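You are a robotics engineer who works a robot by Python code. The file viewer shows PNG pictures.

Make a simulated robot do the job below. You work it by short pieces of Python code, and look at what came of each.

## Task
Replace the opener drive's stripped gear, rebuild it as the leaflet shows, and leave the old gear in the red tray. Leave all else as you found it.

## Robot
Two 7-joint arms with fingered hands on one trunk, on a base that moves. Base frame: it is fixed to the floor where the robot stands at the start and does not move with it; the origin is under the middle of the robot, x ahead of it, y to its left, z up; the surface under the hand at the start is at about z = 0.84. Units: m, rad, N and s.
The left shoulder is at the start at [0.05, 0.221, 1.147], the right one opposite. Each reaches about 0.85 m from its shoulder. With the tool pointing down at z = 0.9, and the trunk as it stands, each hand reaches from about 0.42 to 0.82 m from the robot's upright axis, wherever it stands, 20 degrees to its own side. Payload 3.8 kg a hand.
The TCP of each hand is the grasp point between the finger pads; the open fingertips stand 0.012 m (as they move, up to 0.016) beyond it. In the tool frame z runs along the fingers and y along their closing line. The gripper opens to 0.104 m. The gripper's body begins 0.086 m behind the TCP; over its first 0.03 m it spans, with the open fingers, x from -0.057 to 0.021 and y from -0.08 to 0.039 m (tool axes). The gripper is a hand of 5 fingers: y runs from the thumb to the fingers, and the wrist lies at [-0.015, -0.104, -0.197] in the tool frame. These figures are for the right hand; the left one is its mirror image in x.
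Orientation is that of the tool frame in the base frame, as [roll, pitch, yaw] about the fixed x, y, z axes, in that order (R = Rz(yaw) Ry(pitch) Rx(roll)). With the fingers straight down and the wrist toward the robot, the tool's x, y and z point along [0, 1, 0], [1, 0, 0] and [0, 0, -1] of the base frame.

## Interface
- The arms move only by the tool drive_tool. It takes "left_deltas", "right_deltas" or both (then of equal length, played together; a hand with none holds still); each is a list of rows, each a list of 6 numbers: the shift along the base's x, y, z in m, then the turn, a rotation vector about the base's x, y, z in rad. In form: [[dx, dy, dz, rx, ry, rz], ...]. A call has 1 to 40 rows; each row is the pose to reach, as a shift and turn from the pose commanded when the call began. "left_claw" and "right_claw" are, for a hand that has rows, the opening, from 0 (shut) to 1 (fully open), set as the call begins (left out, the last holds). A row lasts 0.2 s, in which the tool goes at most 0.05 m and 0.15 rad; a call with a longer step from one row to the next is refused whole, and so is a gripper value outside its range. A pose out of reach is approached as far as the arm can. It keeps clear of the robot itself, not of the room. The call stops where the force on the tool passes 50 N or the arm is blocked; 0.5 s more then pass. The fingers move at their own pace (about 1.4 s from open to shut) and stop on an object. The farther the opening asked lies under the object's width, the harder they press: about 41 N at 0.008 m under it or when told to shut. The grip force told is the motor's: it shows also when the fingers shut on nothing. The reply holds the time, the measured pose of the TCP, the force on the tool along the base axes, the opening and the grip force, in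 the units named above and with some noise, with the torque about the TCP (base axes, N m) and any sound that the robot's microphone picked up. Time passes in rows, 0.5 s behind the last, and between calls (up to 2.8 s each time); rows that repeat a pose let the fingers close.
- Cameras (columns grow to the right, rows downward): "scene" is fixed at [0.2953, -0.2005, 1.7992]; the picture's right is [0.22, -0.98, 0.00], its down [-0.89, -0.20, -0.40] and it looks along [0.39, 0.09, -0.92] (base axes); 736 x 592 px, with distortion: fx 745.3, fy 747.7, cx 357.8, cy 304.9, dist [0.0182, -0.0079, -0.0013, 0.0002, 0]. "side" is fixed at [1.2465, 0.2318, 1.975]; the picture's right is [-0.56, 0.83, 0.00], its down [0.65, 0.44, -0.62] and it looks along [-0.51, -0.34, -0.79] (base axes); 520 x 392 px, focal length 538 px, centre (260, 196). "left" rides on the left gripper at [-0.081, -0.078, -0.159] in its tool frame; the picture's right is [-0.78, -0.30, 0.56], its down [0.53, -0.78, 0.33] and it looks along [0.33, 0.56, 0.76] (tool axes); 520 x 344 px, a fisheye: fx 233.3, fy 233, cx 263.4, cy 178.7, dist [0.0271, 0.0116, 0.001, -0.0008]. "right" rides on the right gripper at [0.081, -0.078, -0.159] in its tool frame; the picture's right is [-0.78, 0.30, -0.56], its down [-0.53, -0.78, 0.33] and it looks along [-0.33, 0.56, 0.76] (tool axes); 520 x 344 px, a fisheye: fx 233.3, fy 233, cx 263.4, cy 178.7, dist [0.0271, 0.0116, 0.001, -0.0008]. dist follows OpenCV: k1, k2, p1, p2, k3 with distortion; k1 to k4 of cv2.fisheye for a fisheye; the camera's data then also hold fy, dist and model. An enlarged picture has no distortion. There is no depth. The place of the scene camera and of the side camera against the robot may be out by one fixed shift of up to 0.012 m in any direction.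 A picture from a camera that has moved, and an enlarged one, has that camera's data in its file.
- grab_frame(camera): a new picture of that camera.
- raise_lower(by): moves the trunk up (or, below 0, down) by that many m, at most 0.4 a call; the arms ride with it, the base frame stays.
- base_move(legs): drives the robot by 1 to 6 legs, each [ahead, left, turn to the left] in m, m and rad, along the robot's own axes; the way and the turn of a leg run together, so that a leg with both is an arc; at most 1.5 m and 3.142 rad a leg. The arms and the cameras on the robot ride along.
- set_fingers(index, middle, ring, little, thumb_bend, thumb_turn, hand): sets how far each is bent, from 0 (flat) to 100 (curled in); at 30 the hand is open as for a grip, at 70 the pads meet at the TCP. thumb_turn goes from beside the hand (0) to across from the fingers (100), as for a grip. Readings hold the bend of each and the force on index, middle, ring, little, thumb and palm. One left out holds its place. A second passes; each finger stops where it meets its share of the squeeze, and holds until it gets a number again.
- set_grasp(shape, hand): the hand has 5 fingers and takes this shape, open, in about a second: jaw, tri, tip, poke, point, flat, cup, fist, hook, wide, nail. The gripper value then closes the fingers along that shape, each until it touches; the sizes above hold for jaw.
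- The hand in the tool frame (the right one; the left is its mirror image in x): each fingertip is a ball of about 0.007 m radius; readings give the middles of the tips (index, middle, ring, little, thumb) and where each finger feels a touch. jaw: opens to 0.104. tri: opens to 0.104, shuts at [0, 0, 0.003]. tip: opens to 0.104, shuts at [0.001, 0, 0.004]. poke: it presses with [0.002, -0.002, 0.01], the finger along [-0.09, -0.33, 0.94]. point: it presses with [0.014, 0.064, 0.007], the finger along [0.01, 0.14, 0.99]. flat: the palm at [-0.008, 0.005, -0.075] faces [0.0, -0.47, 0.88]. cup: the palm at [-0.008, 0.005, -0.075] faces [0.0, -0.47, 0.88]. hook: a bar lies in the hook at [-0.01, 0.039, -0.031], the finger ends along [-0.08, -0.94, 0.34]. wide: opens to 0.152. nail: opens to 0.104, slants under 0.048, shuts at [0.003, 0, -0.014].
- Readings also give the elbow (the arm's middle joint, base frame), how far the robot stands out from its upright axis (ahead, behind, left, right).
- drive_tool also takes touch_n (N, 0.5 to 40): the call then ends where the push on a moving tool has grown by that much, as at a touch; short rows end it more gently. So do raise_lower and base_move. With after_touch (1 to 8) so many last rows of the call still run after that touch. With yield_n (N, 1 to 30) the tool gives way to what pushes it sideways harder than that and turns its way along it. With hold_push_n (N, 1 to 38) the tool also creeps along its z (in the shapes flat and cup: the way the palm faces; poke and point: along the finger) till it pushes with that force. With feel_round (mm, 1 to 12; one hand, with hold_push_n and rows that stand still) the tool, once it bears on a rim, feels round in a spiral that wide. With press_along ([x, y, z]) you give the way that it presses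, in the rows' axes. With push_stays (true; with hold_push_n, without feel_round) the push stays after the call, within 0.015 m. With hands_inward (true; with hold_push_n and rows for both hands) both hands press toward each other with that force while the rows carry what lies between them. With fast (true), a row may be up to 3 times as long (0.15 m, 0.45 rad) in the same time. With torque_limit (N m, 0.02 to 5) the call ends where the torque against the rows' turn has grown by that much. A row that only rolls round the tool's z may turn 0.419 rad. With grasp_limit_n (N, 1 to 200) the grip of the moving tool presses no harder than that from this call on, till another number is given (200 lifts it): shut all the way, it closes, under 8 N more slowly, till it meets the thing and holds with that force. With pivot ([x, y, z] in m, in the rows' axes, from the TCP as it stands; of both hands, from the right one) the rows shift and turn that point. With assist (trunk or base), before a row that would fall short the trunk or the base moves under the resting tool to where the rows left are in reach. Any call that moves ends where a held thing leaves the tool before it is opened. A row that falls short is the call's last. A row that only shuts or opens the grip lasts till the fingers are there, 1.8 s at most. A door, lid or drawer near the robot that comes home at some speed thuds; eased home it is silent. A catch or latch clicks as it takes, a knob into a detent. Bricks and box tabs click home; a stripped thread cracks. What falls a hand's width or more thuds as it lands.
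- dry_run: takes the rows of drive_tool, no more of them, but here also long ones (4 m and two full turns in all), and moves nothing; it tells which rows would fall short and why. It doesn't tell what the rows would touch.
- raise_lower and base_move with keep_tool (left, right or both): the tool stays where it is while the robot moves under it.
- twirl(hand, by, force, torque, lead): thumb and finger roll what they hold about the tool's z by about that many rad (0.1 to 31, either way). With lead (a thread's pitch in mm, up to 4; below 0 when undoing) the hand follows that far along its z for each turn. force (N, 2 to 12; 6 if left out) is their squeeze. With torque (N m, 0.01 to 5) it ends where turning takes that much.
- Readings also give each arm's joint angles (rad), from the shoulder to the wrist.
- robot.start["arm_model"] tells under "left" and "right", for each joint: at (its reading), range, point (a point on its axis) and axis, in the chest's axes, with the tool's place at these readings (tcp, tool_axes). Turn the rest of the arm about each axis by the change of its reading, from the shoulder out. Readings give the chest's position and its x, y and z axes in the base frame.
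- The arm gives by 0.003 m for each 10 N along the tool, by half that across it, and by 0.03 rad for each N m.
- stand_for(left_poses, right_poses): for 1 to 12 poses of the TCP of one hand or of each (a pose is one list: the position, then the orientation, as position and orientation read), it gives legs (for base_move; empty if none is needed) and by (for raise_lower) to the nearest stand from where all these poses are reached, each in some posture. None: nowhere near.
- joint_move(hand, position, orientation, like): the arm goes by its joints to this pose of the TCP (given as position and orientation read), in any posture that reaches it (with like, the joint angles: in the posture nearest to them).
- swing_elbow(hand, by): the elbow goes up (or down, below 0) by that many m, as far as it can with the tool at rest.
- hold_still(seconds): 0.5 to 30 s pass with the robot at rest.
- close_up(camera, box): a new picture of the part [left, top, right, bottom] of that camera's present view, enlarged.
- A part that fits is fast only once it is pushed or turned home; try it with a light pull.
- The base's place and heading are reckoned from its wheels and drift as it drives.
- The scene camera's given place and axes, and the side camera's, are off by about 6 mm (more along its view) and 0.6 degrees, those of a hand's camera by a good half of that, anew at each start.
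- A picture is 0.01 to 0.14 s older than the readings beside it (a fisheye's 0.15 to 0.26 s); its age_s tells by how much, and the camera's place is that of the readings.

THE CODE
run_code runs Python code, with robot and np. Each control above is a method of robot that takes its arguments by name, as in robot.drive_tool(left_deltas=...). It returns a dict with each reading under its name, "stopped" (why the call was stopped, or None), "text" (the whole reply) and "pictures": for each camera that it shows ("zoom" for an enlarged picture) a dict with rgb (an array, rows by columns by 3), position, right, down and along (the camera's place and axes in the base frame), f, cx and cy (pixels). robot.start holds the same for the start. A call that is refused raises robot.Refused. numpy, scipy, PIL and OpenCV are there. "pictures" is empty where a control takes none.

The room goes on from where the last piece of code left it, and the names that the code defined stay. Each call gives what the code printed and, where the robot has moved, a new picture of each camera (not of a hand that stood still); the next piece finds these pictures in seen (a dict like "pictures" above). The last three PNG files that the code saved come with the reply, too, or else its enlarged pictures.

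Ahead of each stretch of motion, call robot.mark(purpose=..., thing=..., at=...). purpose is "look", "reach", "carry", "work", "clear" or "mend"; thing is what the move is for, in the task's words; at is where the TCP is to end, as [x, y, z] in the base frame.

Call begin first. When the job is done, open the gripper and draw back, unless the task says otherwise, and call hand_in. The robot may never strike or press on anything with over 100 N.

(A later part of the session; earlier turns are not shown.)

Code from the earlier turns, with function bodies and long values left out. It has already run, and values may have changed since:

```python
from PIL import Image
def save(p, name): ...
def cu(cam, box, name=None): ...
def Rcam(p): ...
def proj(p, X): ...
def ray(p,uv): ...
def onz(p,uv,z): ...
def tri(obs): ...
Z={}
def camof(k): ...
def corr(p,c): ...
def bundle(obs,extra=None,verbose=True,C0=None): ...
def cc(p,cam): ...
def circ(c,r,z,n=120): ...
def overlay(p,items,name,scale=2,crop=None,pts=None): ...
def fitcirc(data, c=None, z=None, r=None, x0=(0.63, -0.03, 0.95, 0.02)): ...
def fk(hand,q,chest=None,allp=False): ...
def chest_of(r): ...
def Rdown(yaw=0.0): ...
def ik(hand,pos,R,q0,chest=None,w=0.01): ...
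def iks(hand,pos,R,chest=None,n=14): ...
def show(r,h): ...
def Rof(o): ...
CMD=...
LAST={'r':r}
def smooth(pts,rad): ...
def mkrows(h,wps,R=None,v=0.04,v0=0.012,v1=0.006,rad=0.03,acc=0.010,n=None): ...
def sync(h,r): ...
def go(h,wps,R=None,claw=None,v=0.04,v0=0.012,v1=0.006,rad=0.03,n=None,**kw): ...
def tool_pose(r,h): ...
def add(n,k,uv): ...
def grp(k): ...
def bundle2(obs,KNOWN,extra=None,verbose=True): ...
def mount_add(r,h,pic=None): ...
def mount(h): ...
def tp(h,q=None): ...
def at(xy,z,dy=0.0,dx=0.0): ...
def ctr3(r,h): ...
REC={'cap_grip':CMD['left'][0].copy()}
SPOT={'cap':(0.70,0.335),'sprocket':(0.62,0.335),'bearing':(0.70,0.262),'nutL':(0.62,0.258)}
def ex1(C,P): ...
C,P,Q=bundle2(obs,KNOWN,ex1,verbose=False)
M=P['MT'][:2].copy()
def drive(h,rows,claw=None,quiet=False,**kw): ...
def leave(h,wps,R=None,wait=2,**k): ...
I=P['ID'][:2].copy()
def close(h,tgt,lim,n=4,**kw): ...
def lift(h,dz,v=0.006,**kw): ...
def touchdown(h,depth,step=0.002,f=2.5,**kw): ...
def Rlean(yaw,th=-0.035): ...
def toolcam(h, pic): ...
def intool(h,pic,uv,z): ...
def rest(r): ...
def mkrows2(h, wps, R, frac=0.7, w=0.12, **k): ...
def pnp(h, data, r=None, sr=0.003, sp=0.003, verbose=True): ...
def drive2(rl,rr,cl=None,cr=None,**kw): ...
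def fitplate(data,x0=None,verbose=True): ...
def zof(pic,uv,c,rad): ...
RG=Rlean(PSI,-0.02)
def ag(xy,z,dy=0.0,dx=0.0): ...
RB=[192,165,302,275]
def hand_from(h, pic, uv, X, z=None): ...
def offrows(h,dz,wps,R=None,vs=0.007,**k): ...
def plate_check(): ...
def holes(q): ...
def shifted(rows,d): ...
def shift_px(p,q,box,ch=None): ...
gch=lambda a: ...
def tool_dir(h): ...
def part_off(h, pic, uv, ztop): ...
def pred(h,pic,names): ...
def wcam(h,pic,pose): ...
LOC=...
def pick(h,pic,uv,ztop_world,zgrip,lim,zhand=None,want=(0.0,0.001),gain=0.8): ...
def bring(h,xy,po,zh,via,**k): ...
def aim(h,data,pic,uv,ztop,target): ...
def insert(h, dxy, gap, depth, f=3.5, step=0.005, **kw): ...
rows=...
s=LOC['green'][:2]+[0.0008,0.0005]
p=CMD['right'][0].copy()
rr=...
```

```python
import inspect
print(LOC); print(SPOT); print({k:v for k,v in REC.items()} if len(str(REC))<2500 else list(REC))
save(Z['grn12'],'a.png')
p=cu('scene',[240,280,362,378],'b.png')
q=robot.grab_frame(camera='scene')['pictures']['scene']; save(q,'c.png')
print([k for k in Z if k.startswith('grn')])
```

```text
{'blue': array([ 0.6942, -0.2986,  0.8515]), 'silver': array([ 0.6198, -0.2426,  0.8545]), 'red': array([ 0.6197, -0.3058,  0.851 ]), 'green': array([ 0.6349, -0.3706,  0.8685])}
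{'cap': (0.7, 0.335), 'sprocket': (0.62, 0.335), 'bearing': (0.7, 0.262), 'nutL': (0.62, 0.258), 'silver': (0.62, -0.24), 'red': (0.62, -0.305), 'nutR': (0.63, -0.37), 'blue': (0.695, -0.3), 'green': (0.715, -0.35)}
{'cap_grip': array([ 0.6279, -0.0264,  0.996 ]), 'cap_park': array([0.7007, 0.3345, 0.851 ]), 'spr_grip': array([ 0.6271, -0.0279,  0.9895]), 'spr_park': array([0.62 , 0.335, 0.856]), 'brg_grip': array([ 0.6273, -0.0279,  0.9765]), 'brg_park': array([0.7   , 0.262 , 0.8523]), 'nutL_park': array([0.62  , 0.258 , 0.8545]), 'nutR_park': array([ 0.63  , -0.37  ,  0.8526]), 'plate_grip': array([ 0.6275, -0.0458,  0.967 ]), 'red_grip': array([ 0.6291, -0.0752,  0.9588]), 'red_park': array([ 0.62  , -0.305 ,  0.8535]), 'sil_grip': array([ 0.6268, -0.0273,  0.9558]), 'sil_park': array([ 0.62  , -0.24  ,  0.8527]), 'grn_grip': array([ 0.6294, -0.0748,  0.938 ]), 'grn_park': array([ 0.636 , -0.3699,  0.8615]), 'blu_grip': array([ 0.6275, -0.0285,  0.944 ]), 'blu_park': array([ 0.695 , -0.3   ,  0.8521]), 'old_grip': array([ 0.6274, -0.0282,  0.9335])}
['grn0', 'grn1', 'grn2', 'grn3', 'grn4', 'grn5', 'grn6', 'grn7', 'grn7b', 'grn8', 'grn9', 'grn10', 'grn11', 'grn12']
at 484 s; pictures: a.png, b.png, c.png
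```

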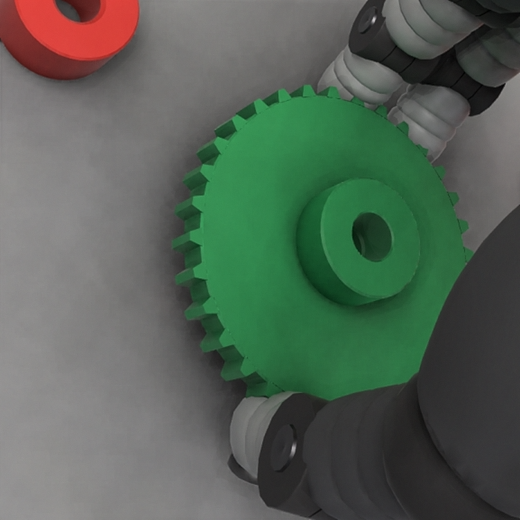

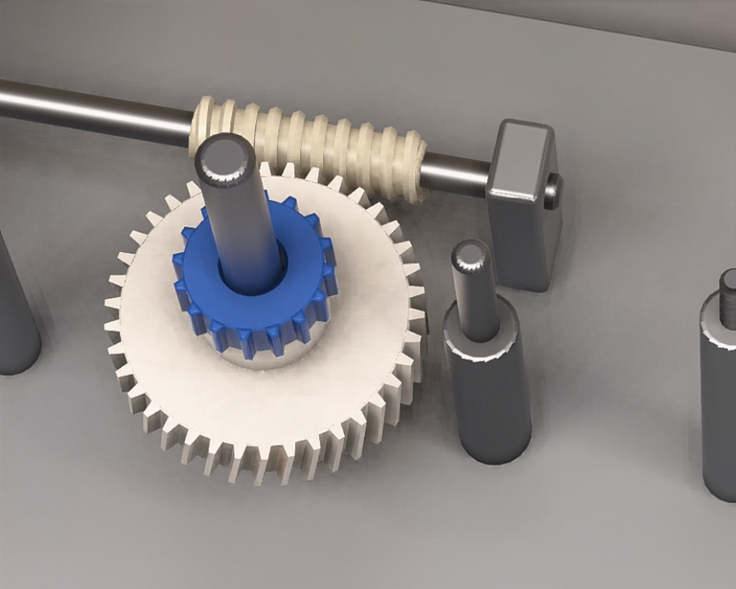

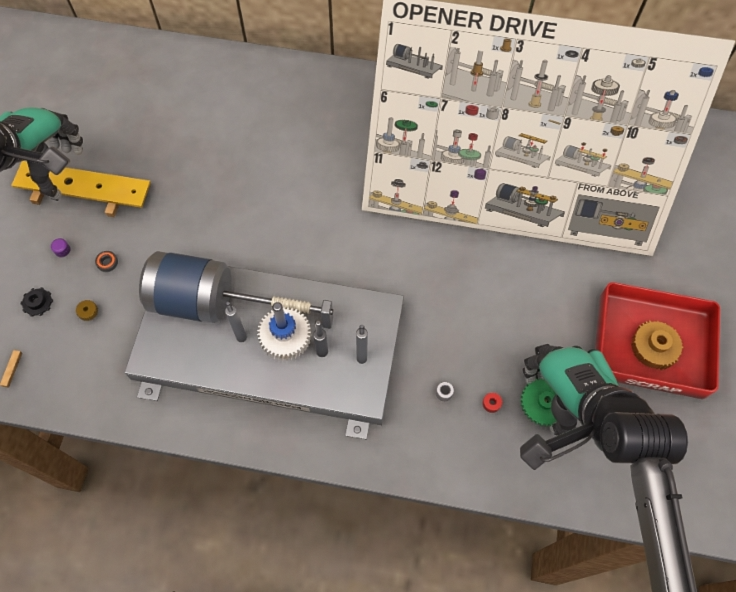

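```python
r=LAST['r']; show(r,'right'); print(r.get('right_touch'), r['right_finger_force'])
print(ctr3(r,'right'))
for zt in (-0.007,-0.008,-0.009,-0.010): print(zt, part_off('right',Z['grn12'],(372,237),zt))
print(P); print(RG)
print(tp('right'))
save(Z['grn7'],'a.png'); save(Z['blu6'],'b.png'); save(Z['grn8'],'c.png')
```

```text
stopped: None | t 483.7
right pos [0.6368, -0.3716, 0.8588] ori [3.129, 0.005, 2.069] F [-0.3, 0.1, 0.3] T [-0.03, 0.0, 0.0] w 0.0513 ff [3.6, 4.2, 0.1, 0.0, 7.9, 0.0]
  tips [[0.0086, 0.0303, 0.0049], [-0.0082, 0.0286, 0.0041], [-0.0239, -0.0066, -0.0618], [-0.036, -0.0073, -0.0657], [-0.0006, -0.0378, 0.0025]] bend [52.0, 53.0, 99.0, 99.0, 48.0, 100.0]
[[0.0069, 0.0246, 0.0033], [-0.0076, 0.0243, 0.0037], None, None, [-0.0011, -0.0332, 0.0023]] 7.5
(array([ 0.0036, -0.0037]), 0.0344, array([ 0.6319, -0.3702,  0.8549]))
-0.007 [-0.0016 -0.0011  0.007 ]
-0.008 [-0.0024 -0.0008  0.008 ]
-0.009 [-0.0031 -0.0006  0.009 ]
-0.01 [-0.0039 -0.0004  0.01  ]
{'NL': array([0.6243, 0.0341, 0.9795]), 'NR': array([ 0.6319, -0.1279,  0.9795]), 'ID': array([ 0.6297, -0.0749,  0.9681]), 'CAP': array([ 0.6274, -0.0279,  1.004 ]), 'PFL': array([0.6453, 0.053 , 0.9643]), 'PNL': array([0.6014, 0.0506, 0.9644]), 'PFR': array([ 0.6544, -0.1448,  0.9642]), 'PNR': array([ 0.6107, -0.1467,  0.9643]), 'BFR': array([ 0.733 , -0.1629,  0.8683]), 'FL': array([0.5321, 0.138 , 0.8448]), 'FR': array([ 0.5454, -0.142 ,  0.8449]), 'FLa': array([0.5218, 0.1513, 0.8411]), 'FLb': array([0.5234, 0.1238, 0.841 ]), 'FRa': array([ 0.535 , -0.1289,  0.841 ]), 'FRb': array([ 0.5367, -0.1564,  0.8411]), 'BNL': array([0.5434, 0.168 , 0.8684]), 'BNR': array([ 0.5595, -0.1711,  0.8683]), 'G': array([ 0.7792, -0.236 ,  0.8668]), 'S2a': array([0.8317, 0.2925, 0.8502]), 'S2b': array([0.8326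, 0.2813, 0.8502]), 'S2c': array([0.7735, 0.2786, 0.85  ]), 'S2d': array([0.7728, 0.2898, 0.8501]), 'BFL': array([0.7171, 0.1755, 0.8684]), 'S2e': array([0.7733, 0.2782, 0.8392]), 'S2f': array([0.7725, 0.2895, 0.8392]), 'MT': array([ 0.6276, -0.0278,  0.9965])}
[[-0.4794  0.8774  0.0176]
 [ 0.8776  0.4793  0.0096]
 [ 0.      0.02   -0.9998]]
(array([ 0.6394, -0.3715,  0.8601]), array([[-0.4775,  0.8785,  0.0142],
       [ 0.8786,  0.4776,  0.002 ],
       [-0.005 ,  0.0134, -0.9999]]))
at 484 s; pictures: a.png, b.png, c.png
```

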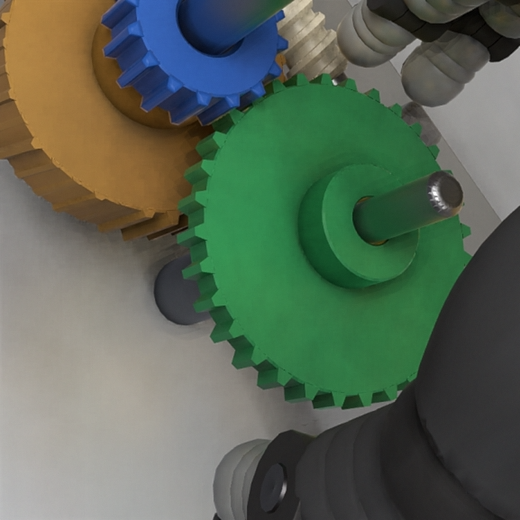

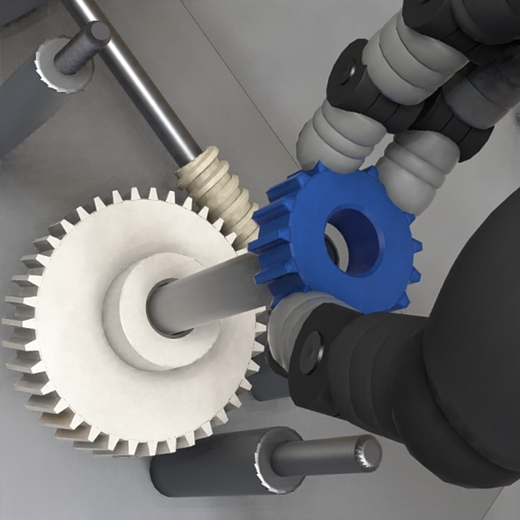

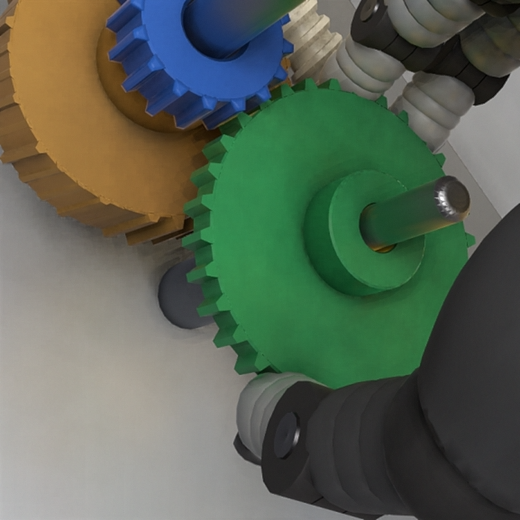

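```python
RB=[192,165,302,275]
po=np.array([-0.0012,-0.0002,0.0085])
t=np.asarray(I)[:2]-po[:2]
robot.mark(purpose='carry',thing='green gear',at=[float(t[0]),float(t[1]),0.938])
rows=offrows('right',0.014,[np.array([CMD['right'][0][0],CMD['right'][0][1],0.96]),at((0.632,-0.20),1.012),at(t,1.008),at(t,0.981)],vs=0.008,rad=[0.06,0.06,0.015],v1=0.002)
print(len(rows)); print(np.round(np.array(rows)[:,:3]+CMD['right'][0],4))
```

```text
17
[[ 0.6363 -0.3709  0.863 ]
 [ 0.6363 -0.3709  0.867 ]
 [ 0.6363 -0.3709  0.873 ]
 [ 0.6363 -0.3709  0.875 ]
 [ 0.6363 -0.3709  0.8879]
 [ 0.6363 -0.3704  0.9107]
 [ 0.6361 -0.3612  0.9419]
 [ 0.6354 -0.3334  0.9692]
 [ 0.6344 -0.2961  0.9828]
 [ 0.6335 -0.258   0.9944]
 [ 0.6326 -0.2194  1.0039]
 [ 0.6319 -0.1799  1.0092]
 [ 0.6315 -0.1402  1.0101]
 [ 0.6312 -0.1037  1.0089]
 [ 0.6309 -0.0781  1.004 ]
 [ 0.6309 -0.0747  0.9879]
 [ 0.6309 -0.0747  0.981 ]]
at 484 s; pictures: none, as the robot has not moved
```

```python
rows=offrows('right',0.014,[np.array([CMD['right'][0][0],CMD['right'][0][1],0.96]),at((0.632,-0.20),1.012),at(t,1.008),at(t,0.981)],vs=0.008,rad=[0.06,0.06,0.015],v1=0.002,v=0.034,acc=0.007)
r=drive('right',rows+[rows[-1]]); print(tp('right')[0], ctr3(r,'right'))
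Z['grn13']=cu('right',RB,'a.png'); Z['sc28']=cu('scene',[240,280,362,378],'b.png'); Z['sd14']=cu('side',[275,215,362,280],'c.png')
Z['grn13w']=robot.grab_frame(camera='right')['pictures']['right']
pred('right',Z['grn13'],['NL','NR','ID','MT'])
```

```text
stopped: None | t 488.1
right pos [0.6329, -0.0742, 0.981] ori [3.129, 0.006, 2.068] F [-0.2, 0.1, 1.0] T [0.0, -0.03, 0.02] w 0.0508 ff [3.6, 4.4, 0.1, 0.0, 8.1, 0.0]
  tips [[0.0086, 0.0303, 0.0049], [-0.0082, 0.0286, 0.0041], [-0.0247, -0.0049, -0.0649], [-0.0371, -0.0046, -0.07], [-0.0006, -0.0378, 0.0025]] bend [52.0, 53.0, 100.0, 100.0, 49.0, 100.0]
  cmd [ 0.6309 -0.0747  0.981 ] q [1.302, 0.679, -0.988, 1.838, 1.009, -1.368, 0.489] touch [[0.0073, 0.0252, 0.004], [-0.0075, 0.0237, 0.0044], None, None, [0.0005, -0.0328, 0.003]] meanF None grip 7.9
[ 0.6327 -0.0755  0.9803] (array([ 0.0036, -0.0037]), 0.0344, array([ 0.628 , -0.0728,  0.9771]))
{'NL': [2.2, -237.2], 'NR': [502.5, 465.6], 'ID': [312.2, 253.9], 'MT': [245.0, 2.5]}
at 488 s; pictures: scene, right, side, a.png, b.png, c.png
```

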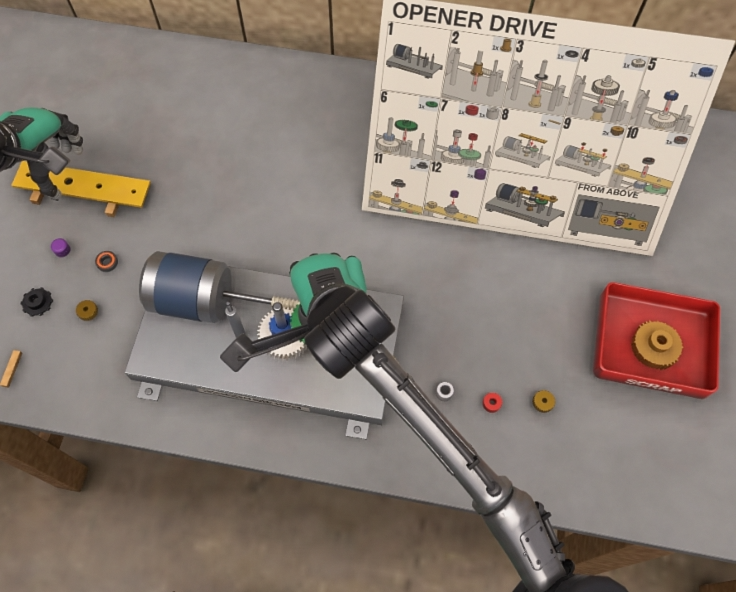

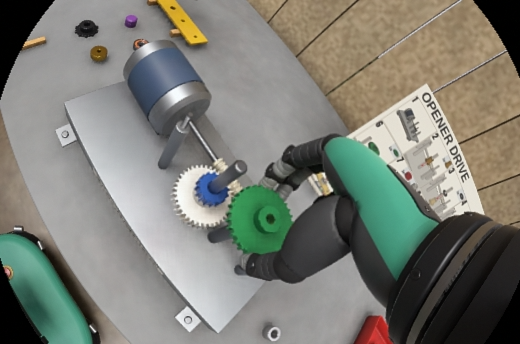

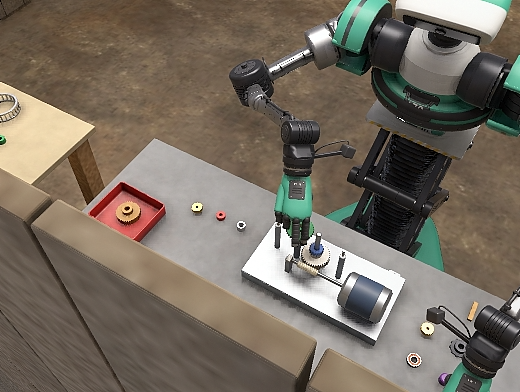

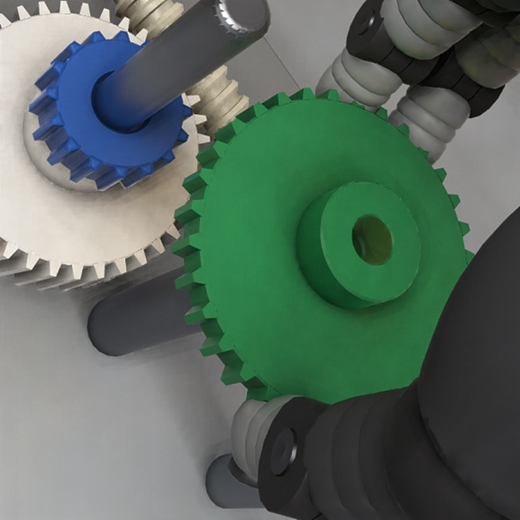

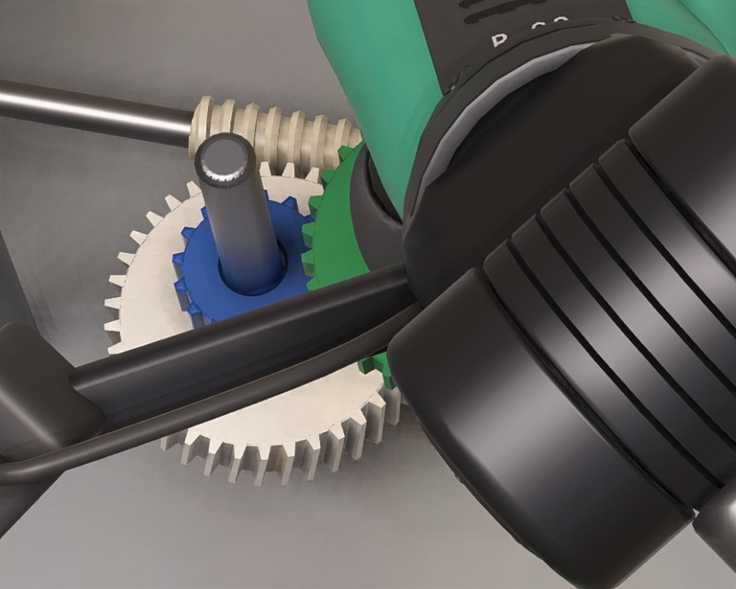

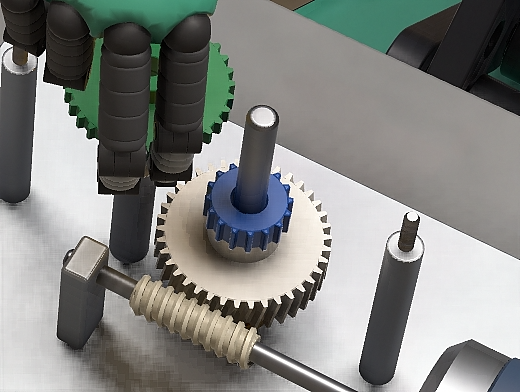

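```python
Z['grn14']=cu('right',[165,105,265,205],'a.png')
Z['grn15']=cu('right',[140,270,240,344],'b.png')
pred('right',Z['grn14'],['NL','NR','ID','MT'])
pred('right',Z['grn15'],['FR','FRa','FRb','BNR'])
print(tp('right',Z['grn14'])[0],tp('right',Z['grn15'])[0])
im=Image.open('a.png'); im.resize((1040,1040),Image.BICUBIC).save('a.png')
```

```text
{'NL': [144.2, 59.9], 'NR': [689.4, 825.7], 'ID': [482.0, 595.1], 'MT': [408.8, 321.1]}
{'FR': [282.7, 298.3], 'FRa': [217.8, 290.2], 'FRb': [280.2, 368.1], 'BNR': [414.1, 358.4]}
[ 0.6327 -0.0755  0.9803] [ 0.6327 -0.0755  0.9803]
at 488 s; pictures: b.png, a.png
```

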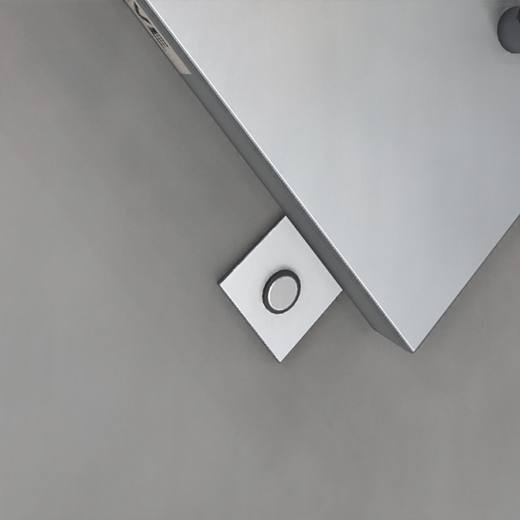

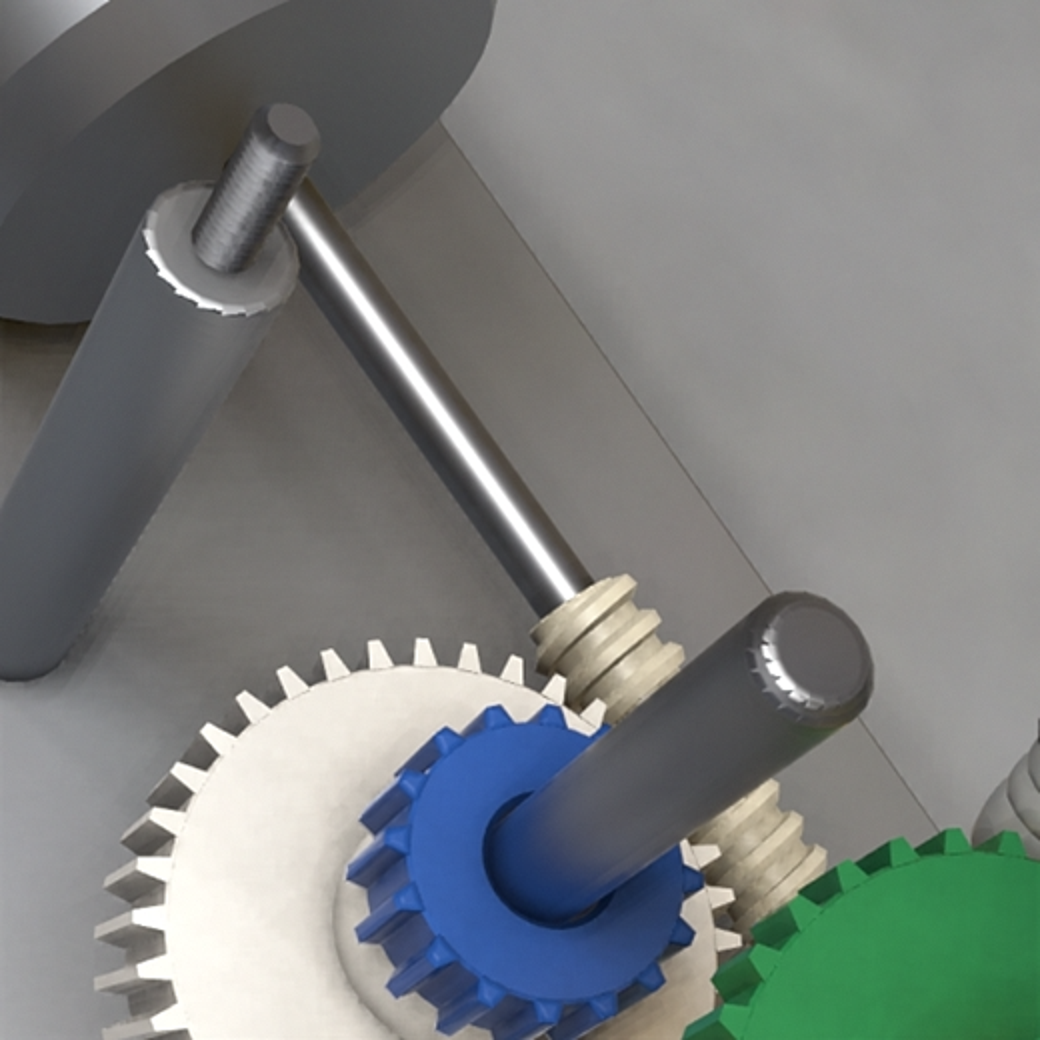

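```python
data=[(Z['grn14'],P['NL'],(145.3,61.8)),(Z['grn14'],P['MT'],(410.3,324.8)),(Z['grn15'],P['FRa'],(219.5,284)),(Z['grn15'],P['FRb'],(280,361.5)),(Z['grn15'],P['BNR'],(413,351))]
pp,RR=pnp('right',data,sp=0.0012)
# bore axis in the tool frame from the grip on the pin (grn8): pin top and bore seen there
tc8=toolcam('right',Z['grn8']); tc=toolcam('right',Z['grn13'])
def tooloff(tc,uv,zt):
    o,d=ray(tc,uv); o=RG@o; d=RG@d; return o+d*(zt-o[2])/d[2]
for zt in (0.007,0.008,0.009,0.010):
    print(zt,'grn8 bore',tooloff(tc8,(378,232),zt),'pin top',tooloff(tc8,(452,198),zt+0.9681-0.9465),'now',tooloff(tc,(372.5,239),zt))
for zt in (0.007,0.008,0.009):
    d,_=aim('right',data,Z['grn13'],(372.5,239),-zt,I)
im=Image.fromarray(np.asarray(Z['grn13']['rgb']).astype(np.uint8)).crop((280,160,460,340)).resize((900,900),Image.BICUBIC); im.save('a.png')
im=Image.fromarray(np.asarray(Z['grn8']['rgb']).astype(np.uint8)).crop((290,150,480,340)).resize((950,950),Image.BICUBIC); im.save('b.png')
```

```text
pnp pos [ 0.6303 -0.0745  0.9822] d [-0.0006  0.0002  0.0012 -0.0061  0.0025 -0.0015] res [ 0.8  0.4 -1.  -0.9 -0.7  0.1  0.6 -0.3  0.5  1. ]
0.007 grn8 bore [ 0.0002 -0.0011  0.007 ] pin top [ 0.0006 -0.0002  0.0286] now [-0.0018 -0.0014  0.007 ]
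0.008 grn8 bore [-0.0006 -0.0009  0.008 ] pin top [-0.0003  0.      0.0296] now [-0.0025 -0.0012  0.008 ]
0.009 grn8 bore [-0.0014 -0.0007  0.009 ] pin top [-0.0012  0.0003  0.0306] now [-0.0033 -0.0009  0.009 ]
0.01 grn8 bore [-0.0021 -0.0004  0.01  ] pin top [-0.0021  0.0006  0.0316] now [-0.0041 -0.0007  0.01  ]
pnp pos [ 0.6303 -0.0745  0.9822] d [-0.0006  0.0002  0.0012 -0.0061  0.0025 -0.0015] res [ 0.8  0.4 -1.  -0.9 -0.7  0.1  0.6 -0.3  0.5  1. ]
part [ 0.6286 -0.0758  0.9892] correction [0.0011 0.0009]
pnp pos [ 0.6303 -0.0745  0.9822] d [-0.0006  0.0002  0.0012 -0.0061  0.0025 -0.0015] res [ 0.8  0.4 -1.  -0.9 -0.7  0.1  0.6 -0.3  0.5  1. ]
part [ 0.6278 -0.0756  0.9902] correction [0.0019 0.0007]
pnp pos [ 0.6303 -0.0745  0.9822] d [-0.0006  0.0002  0.0012 -0.0061  0.0025 -0.0015] res [ 0.8  0.4 -1.  -0.9 -0.7  0.1  0.6 -0.3  0.5  1. ]
part [ 0.6271 -0.0753  0.9912] correction [0.0026 0.0004]
at 488 s; pictures: a.png, b.png
```

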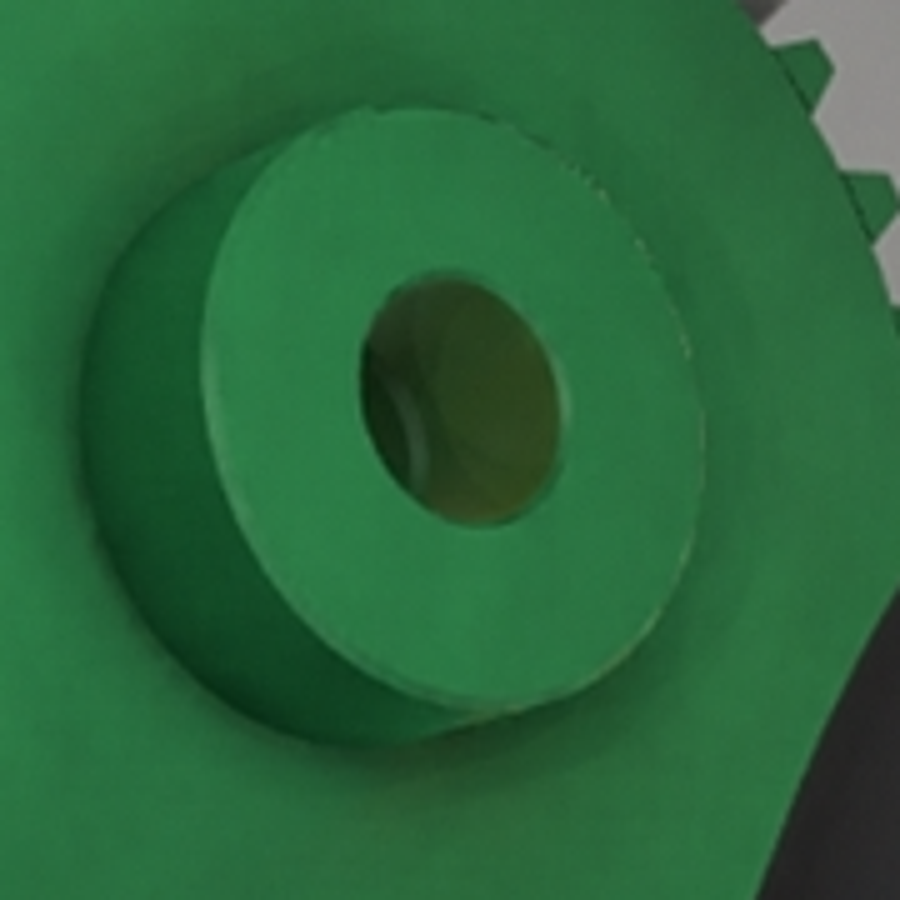

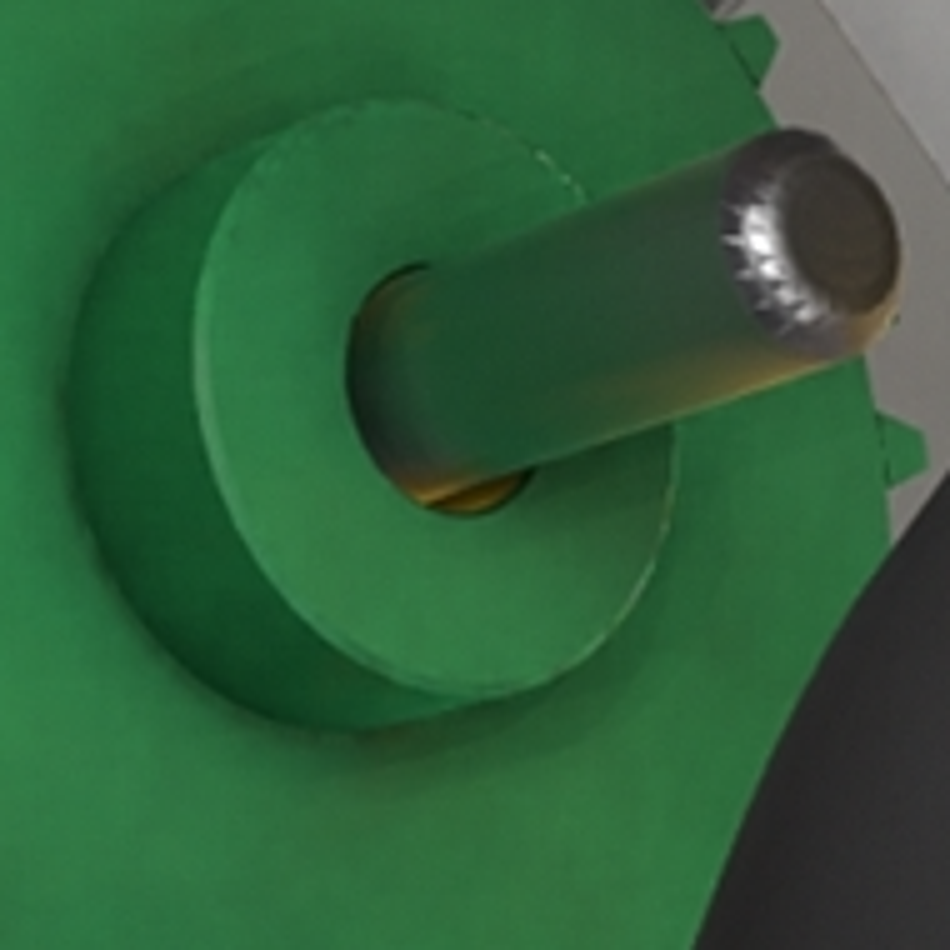

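```python
rows=[[0.001,0.0003,-0.002,0,0,0],[0.002,0.0005,-0.004,0,0,0],[0.002,0.0005,-0.005,0,0,0]]
r=drive('right',rows); print(tp('right')[0])
Z['grn16']=cu('right',RB,'b.png'); Z['grn17']=cu('right',[165,105,265,205]); Z['grn18']=cu('right',[140,270,240,344],'c.png')
Image.fromarray(np.asarray(Z['grn17']['rgb']).astype(np.uint8)).resize((1040,1040),Image.BICUBIC).save('a.png')
print(shift_px(Z['grn13'],Z['grn16'],(290,170,430,320)))
pred('right',Z['grn17'],['NL','MT']); pred('right',Z['grn18'],['FRa','FRb','BNR'])
```

```text
stopped: None | t 488.9
right pos [0.6346, -0.0735, 0.9763] ori [3.129, 0.006, 2.068] F [-0.4, -0.3, -0.4] T [0.03, 0.0, 0.02] w 0.0508 ff [3.7, 4.4, 0.1, 0.0, 8.1, 0.1]
  tips [[0.0086, 0.0303, 0.0049], [-0.0082, 0.0286, 0.0041], [-0.0247, -0.0049, -0.0649], [-0.0371, -0.0046, -0.07], [-0.0006, -0.0378, 0.0025]] bend [52.0, 53.0, 100.0, 100.0, 49.0, 100.0]
  cmd [ 0.6329 -0.0742  0.976 ] q [1.295, 0.675, -0.991, 1.831, 1.004, -1.358, 0.487] touch [[0.0067, 0.0249, 0.0049], [-0.0077, 0.0243, 0.0047], None, None, [0.0002, -0.0328, 0.0024]] meanF None grip 7.7
[ 0.635  -0.0732  0.9758]
(array([0.05, 0.01], dtype=float32), 0.999)
{'NL': [145.1, 48.0], 'MT': [417.5, 316.3]}
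{'FRa': [216.0, 302.1], 'FRb': [279.8, 381.7], 'BNR': [416.7, 372.0]}
at 489 s; pictures: scene, right, side, b.png, c.png, a.png
```

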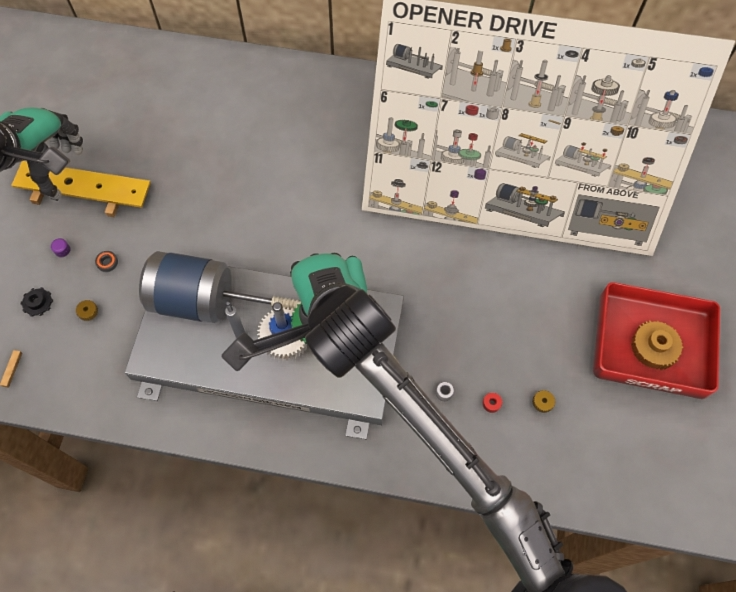

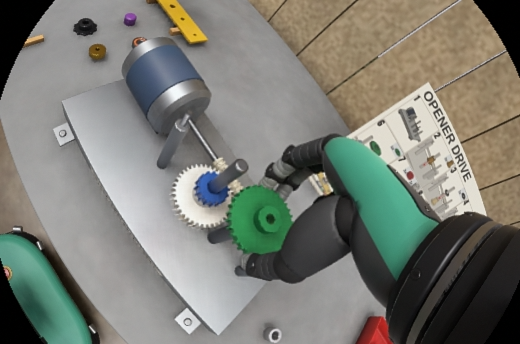

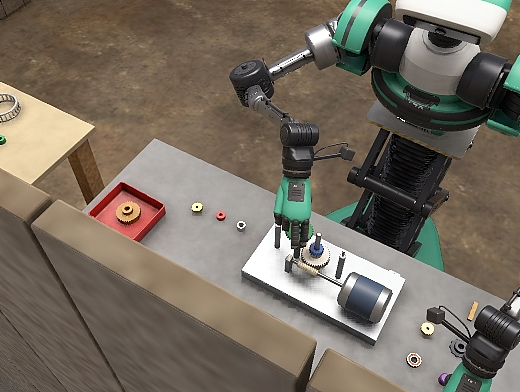

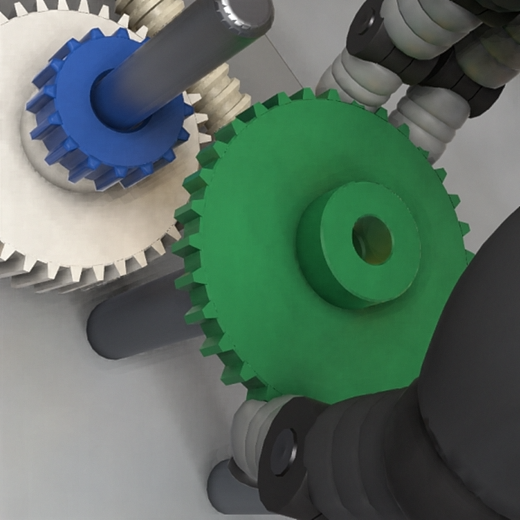

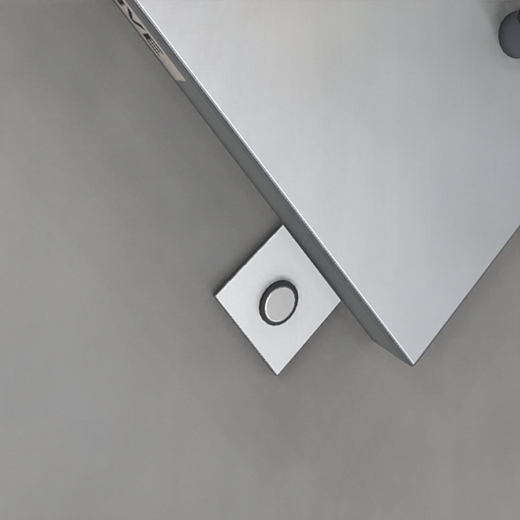

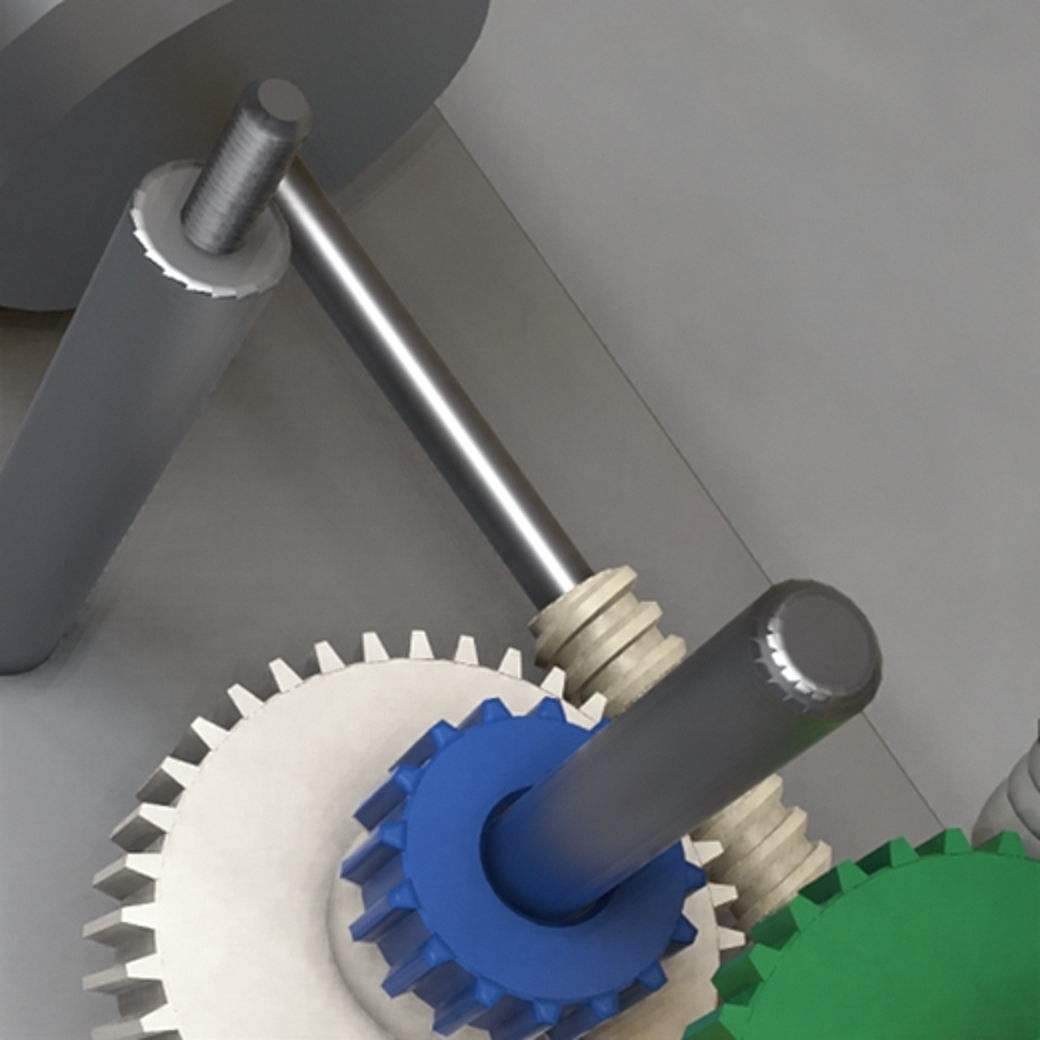

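```python
data=[(Z['grn17'],P['NL'],(140.3,49.8)),(Z['grn17'],P['MT'],(414.3,318.3)),(Z['grn18'],P['FRa'],(215,294)),(Z['grn18'],P['FRb'],(277,375)),(Z['grn18'],P['BNR'],(413,365))]
for zt in (0.008,0.009,0.010):
    d,pp=aim('right',data,Z['grn16'],(372.5,239),-zt,I)
# free fit (weak prior)
pp,RR=pnp('right',data,sp=0.005,sr=0.02) 
print(onz(wcam('right',Z['grn16'],(pp,RR)),(372.5,239),pp[2]+0.009))
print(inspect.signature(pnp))
```

```text
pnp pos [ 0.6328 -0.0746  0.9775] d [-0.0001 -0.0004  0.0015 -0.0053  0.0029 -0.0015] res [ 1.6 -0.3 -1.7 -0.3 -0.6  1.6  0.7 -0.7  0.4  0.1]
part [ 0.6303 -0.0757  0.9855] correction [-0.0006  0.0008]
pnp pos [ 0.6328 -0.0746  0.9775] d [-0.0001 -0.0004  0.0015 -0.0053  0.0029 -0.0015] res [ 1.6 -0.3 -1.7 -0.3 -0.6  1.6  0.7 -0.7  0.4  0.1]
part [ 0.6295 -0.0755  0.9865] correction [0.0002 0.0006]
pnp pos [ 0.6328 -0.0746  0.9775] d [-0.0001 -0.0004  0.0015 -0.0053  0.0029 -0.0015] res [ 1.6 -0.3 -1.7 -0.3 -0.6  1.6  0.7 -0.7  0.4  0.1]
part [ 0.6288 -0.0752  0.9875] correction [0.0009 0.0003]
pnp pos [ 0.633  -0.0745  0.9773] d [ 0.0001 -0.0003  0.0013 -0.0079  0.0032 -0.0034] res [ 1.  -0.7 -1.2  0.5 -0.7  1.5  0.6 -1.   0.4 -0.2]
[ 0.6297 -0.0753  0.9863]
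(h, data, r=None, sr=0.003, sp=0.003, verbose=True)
at 489 s; pictures: none, as the robot has not moved
```

```python
r=insert('right',(0.0,0.0003),0.003,0.043,f=3.5)
print(tp('right')[0])
Z['grn19']=cu('right',RB,'a.png'); Z['sd15']=cu('side',[275,215,362,280],'b.png')
```

```text
stopped: stopped in row 13 (right hand): the force on the tool changed by as much as was asked; the commanded pose now lies on the row's line, as far along as the tool got | t 492.1
right pos [0.6339, -0.0739, 0.9367] ori [3.129, 0.005, 2.07] F [0.8, 0.1, 1.4] T [-0.03, -0.02, -0.02] w 0.05 ff [3.6, 5.0, 0.0, 0.1, 8.2, 0.1]
  tips [[0.0086, 0.0303, 0.0049], [-0.0082, 0.0286, 0.0041], [-0.0243, -0.0042, -0.066], [-0.0371, -0.0046, -0.07], [-0.0006, -0.0378, 0.0025]] bend [53.0, 53.0, 100.0, 100.0, 50.0, 100.0]
  cmd [ 0.6329 -0.0739  0.9367] q [1.222, 0.688, -1.019, 1.834, 0.941, -1.286, 0.49] touch [[0.007, 0.0251, 0.0042], [-0.0076, 0.0243, 0.0039], None, None, [0.0007, -0.0337, 0.0036]] meanF None grip 8.0
[ 0.6338 -0.0738  0.9375]
at 492 s; pictures: scene, right, side, a.png, b.png
```

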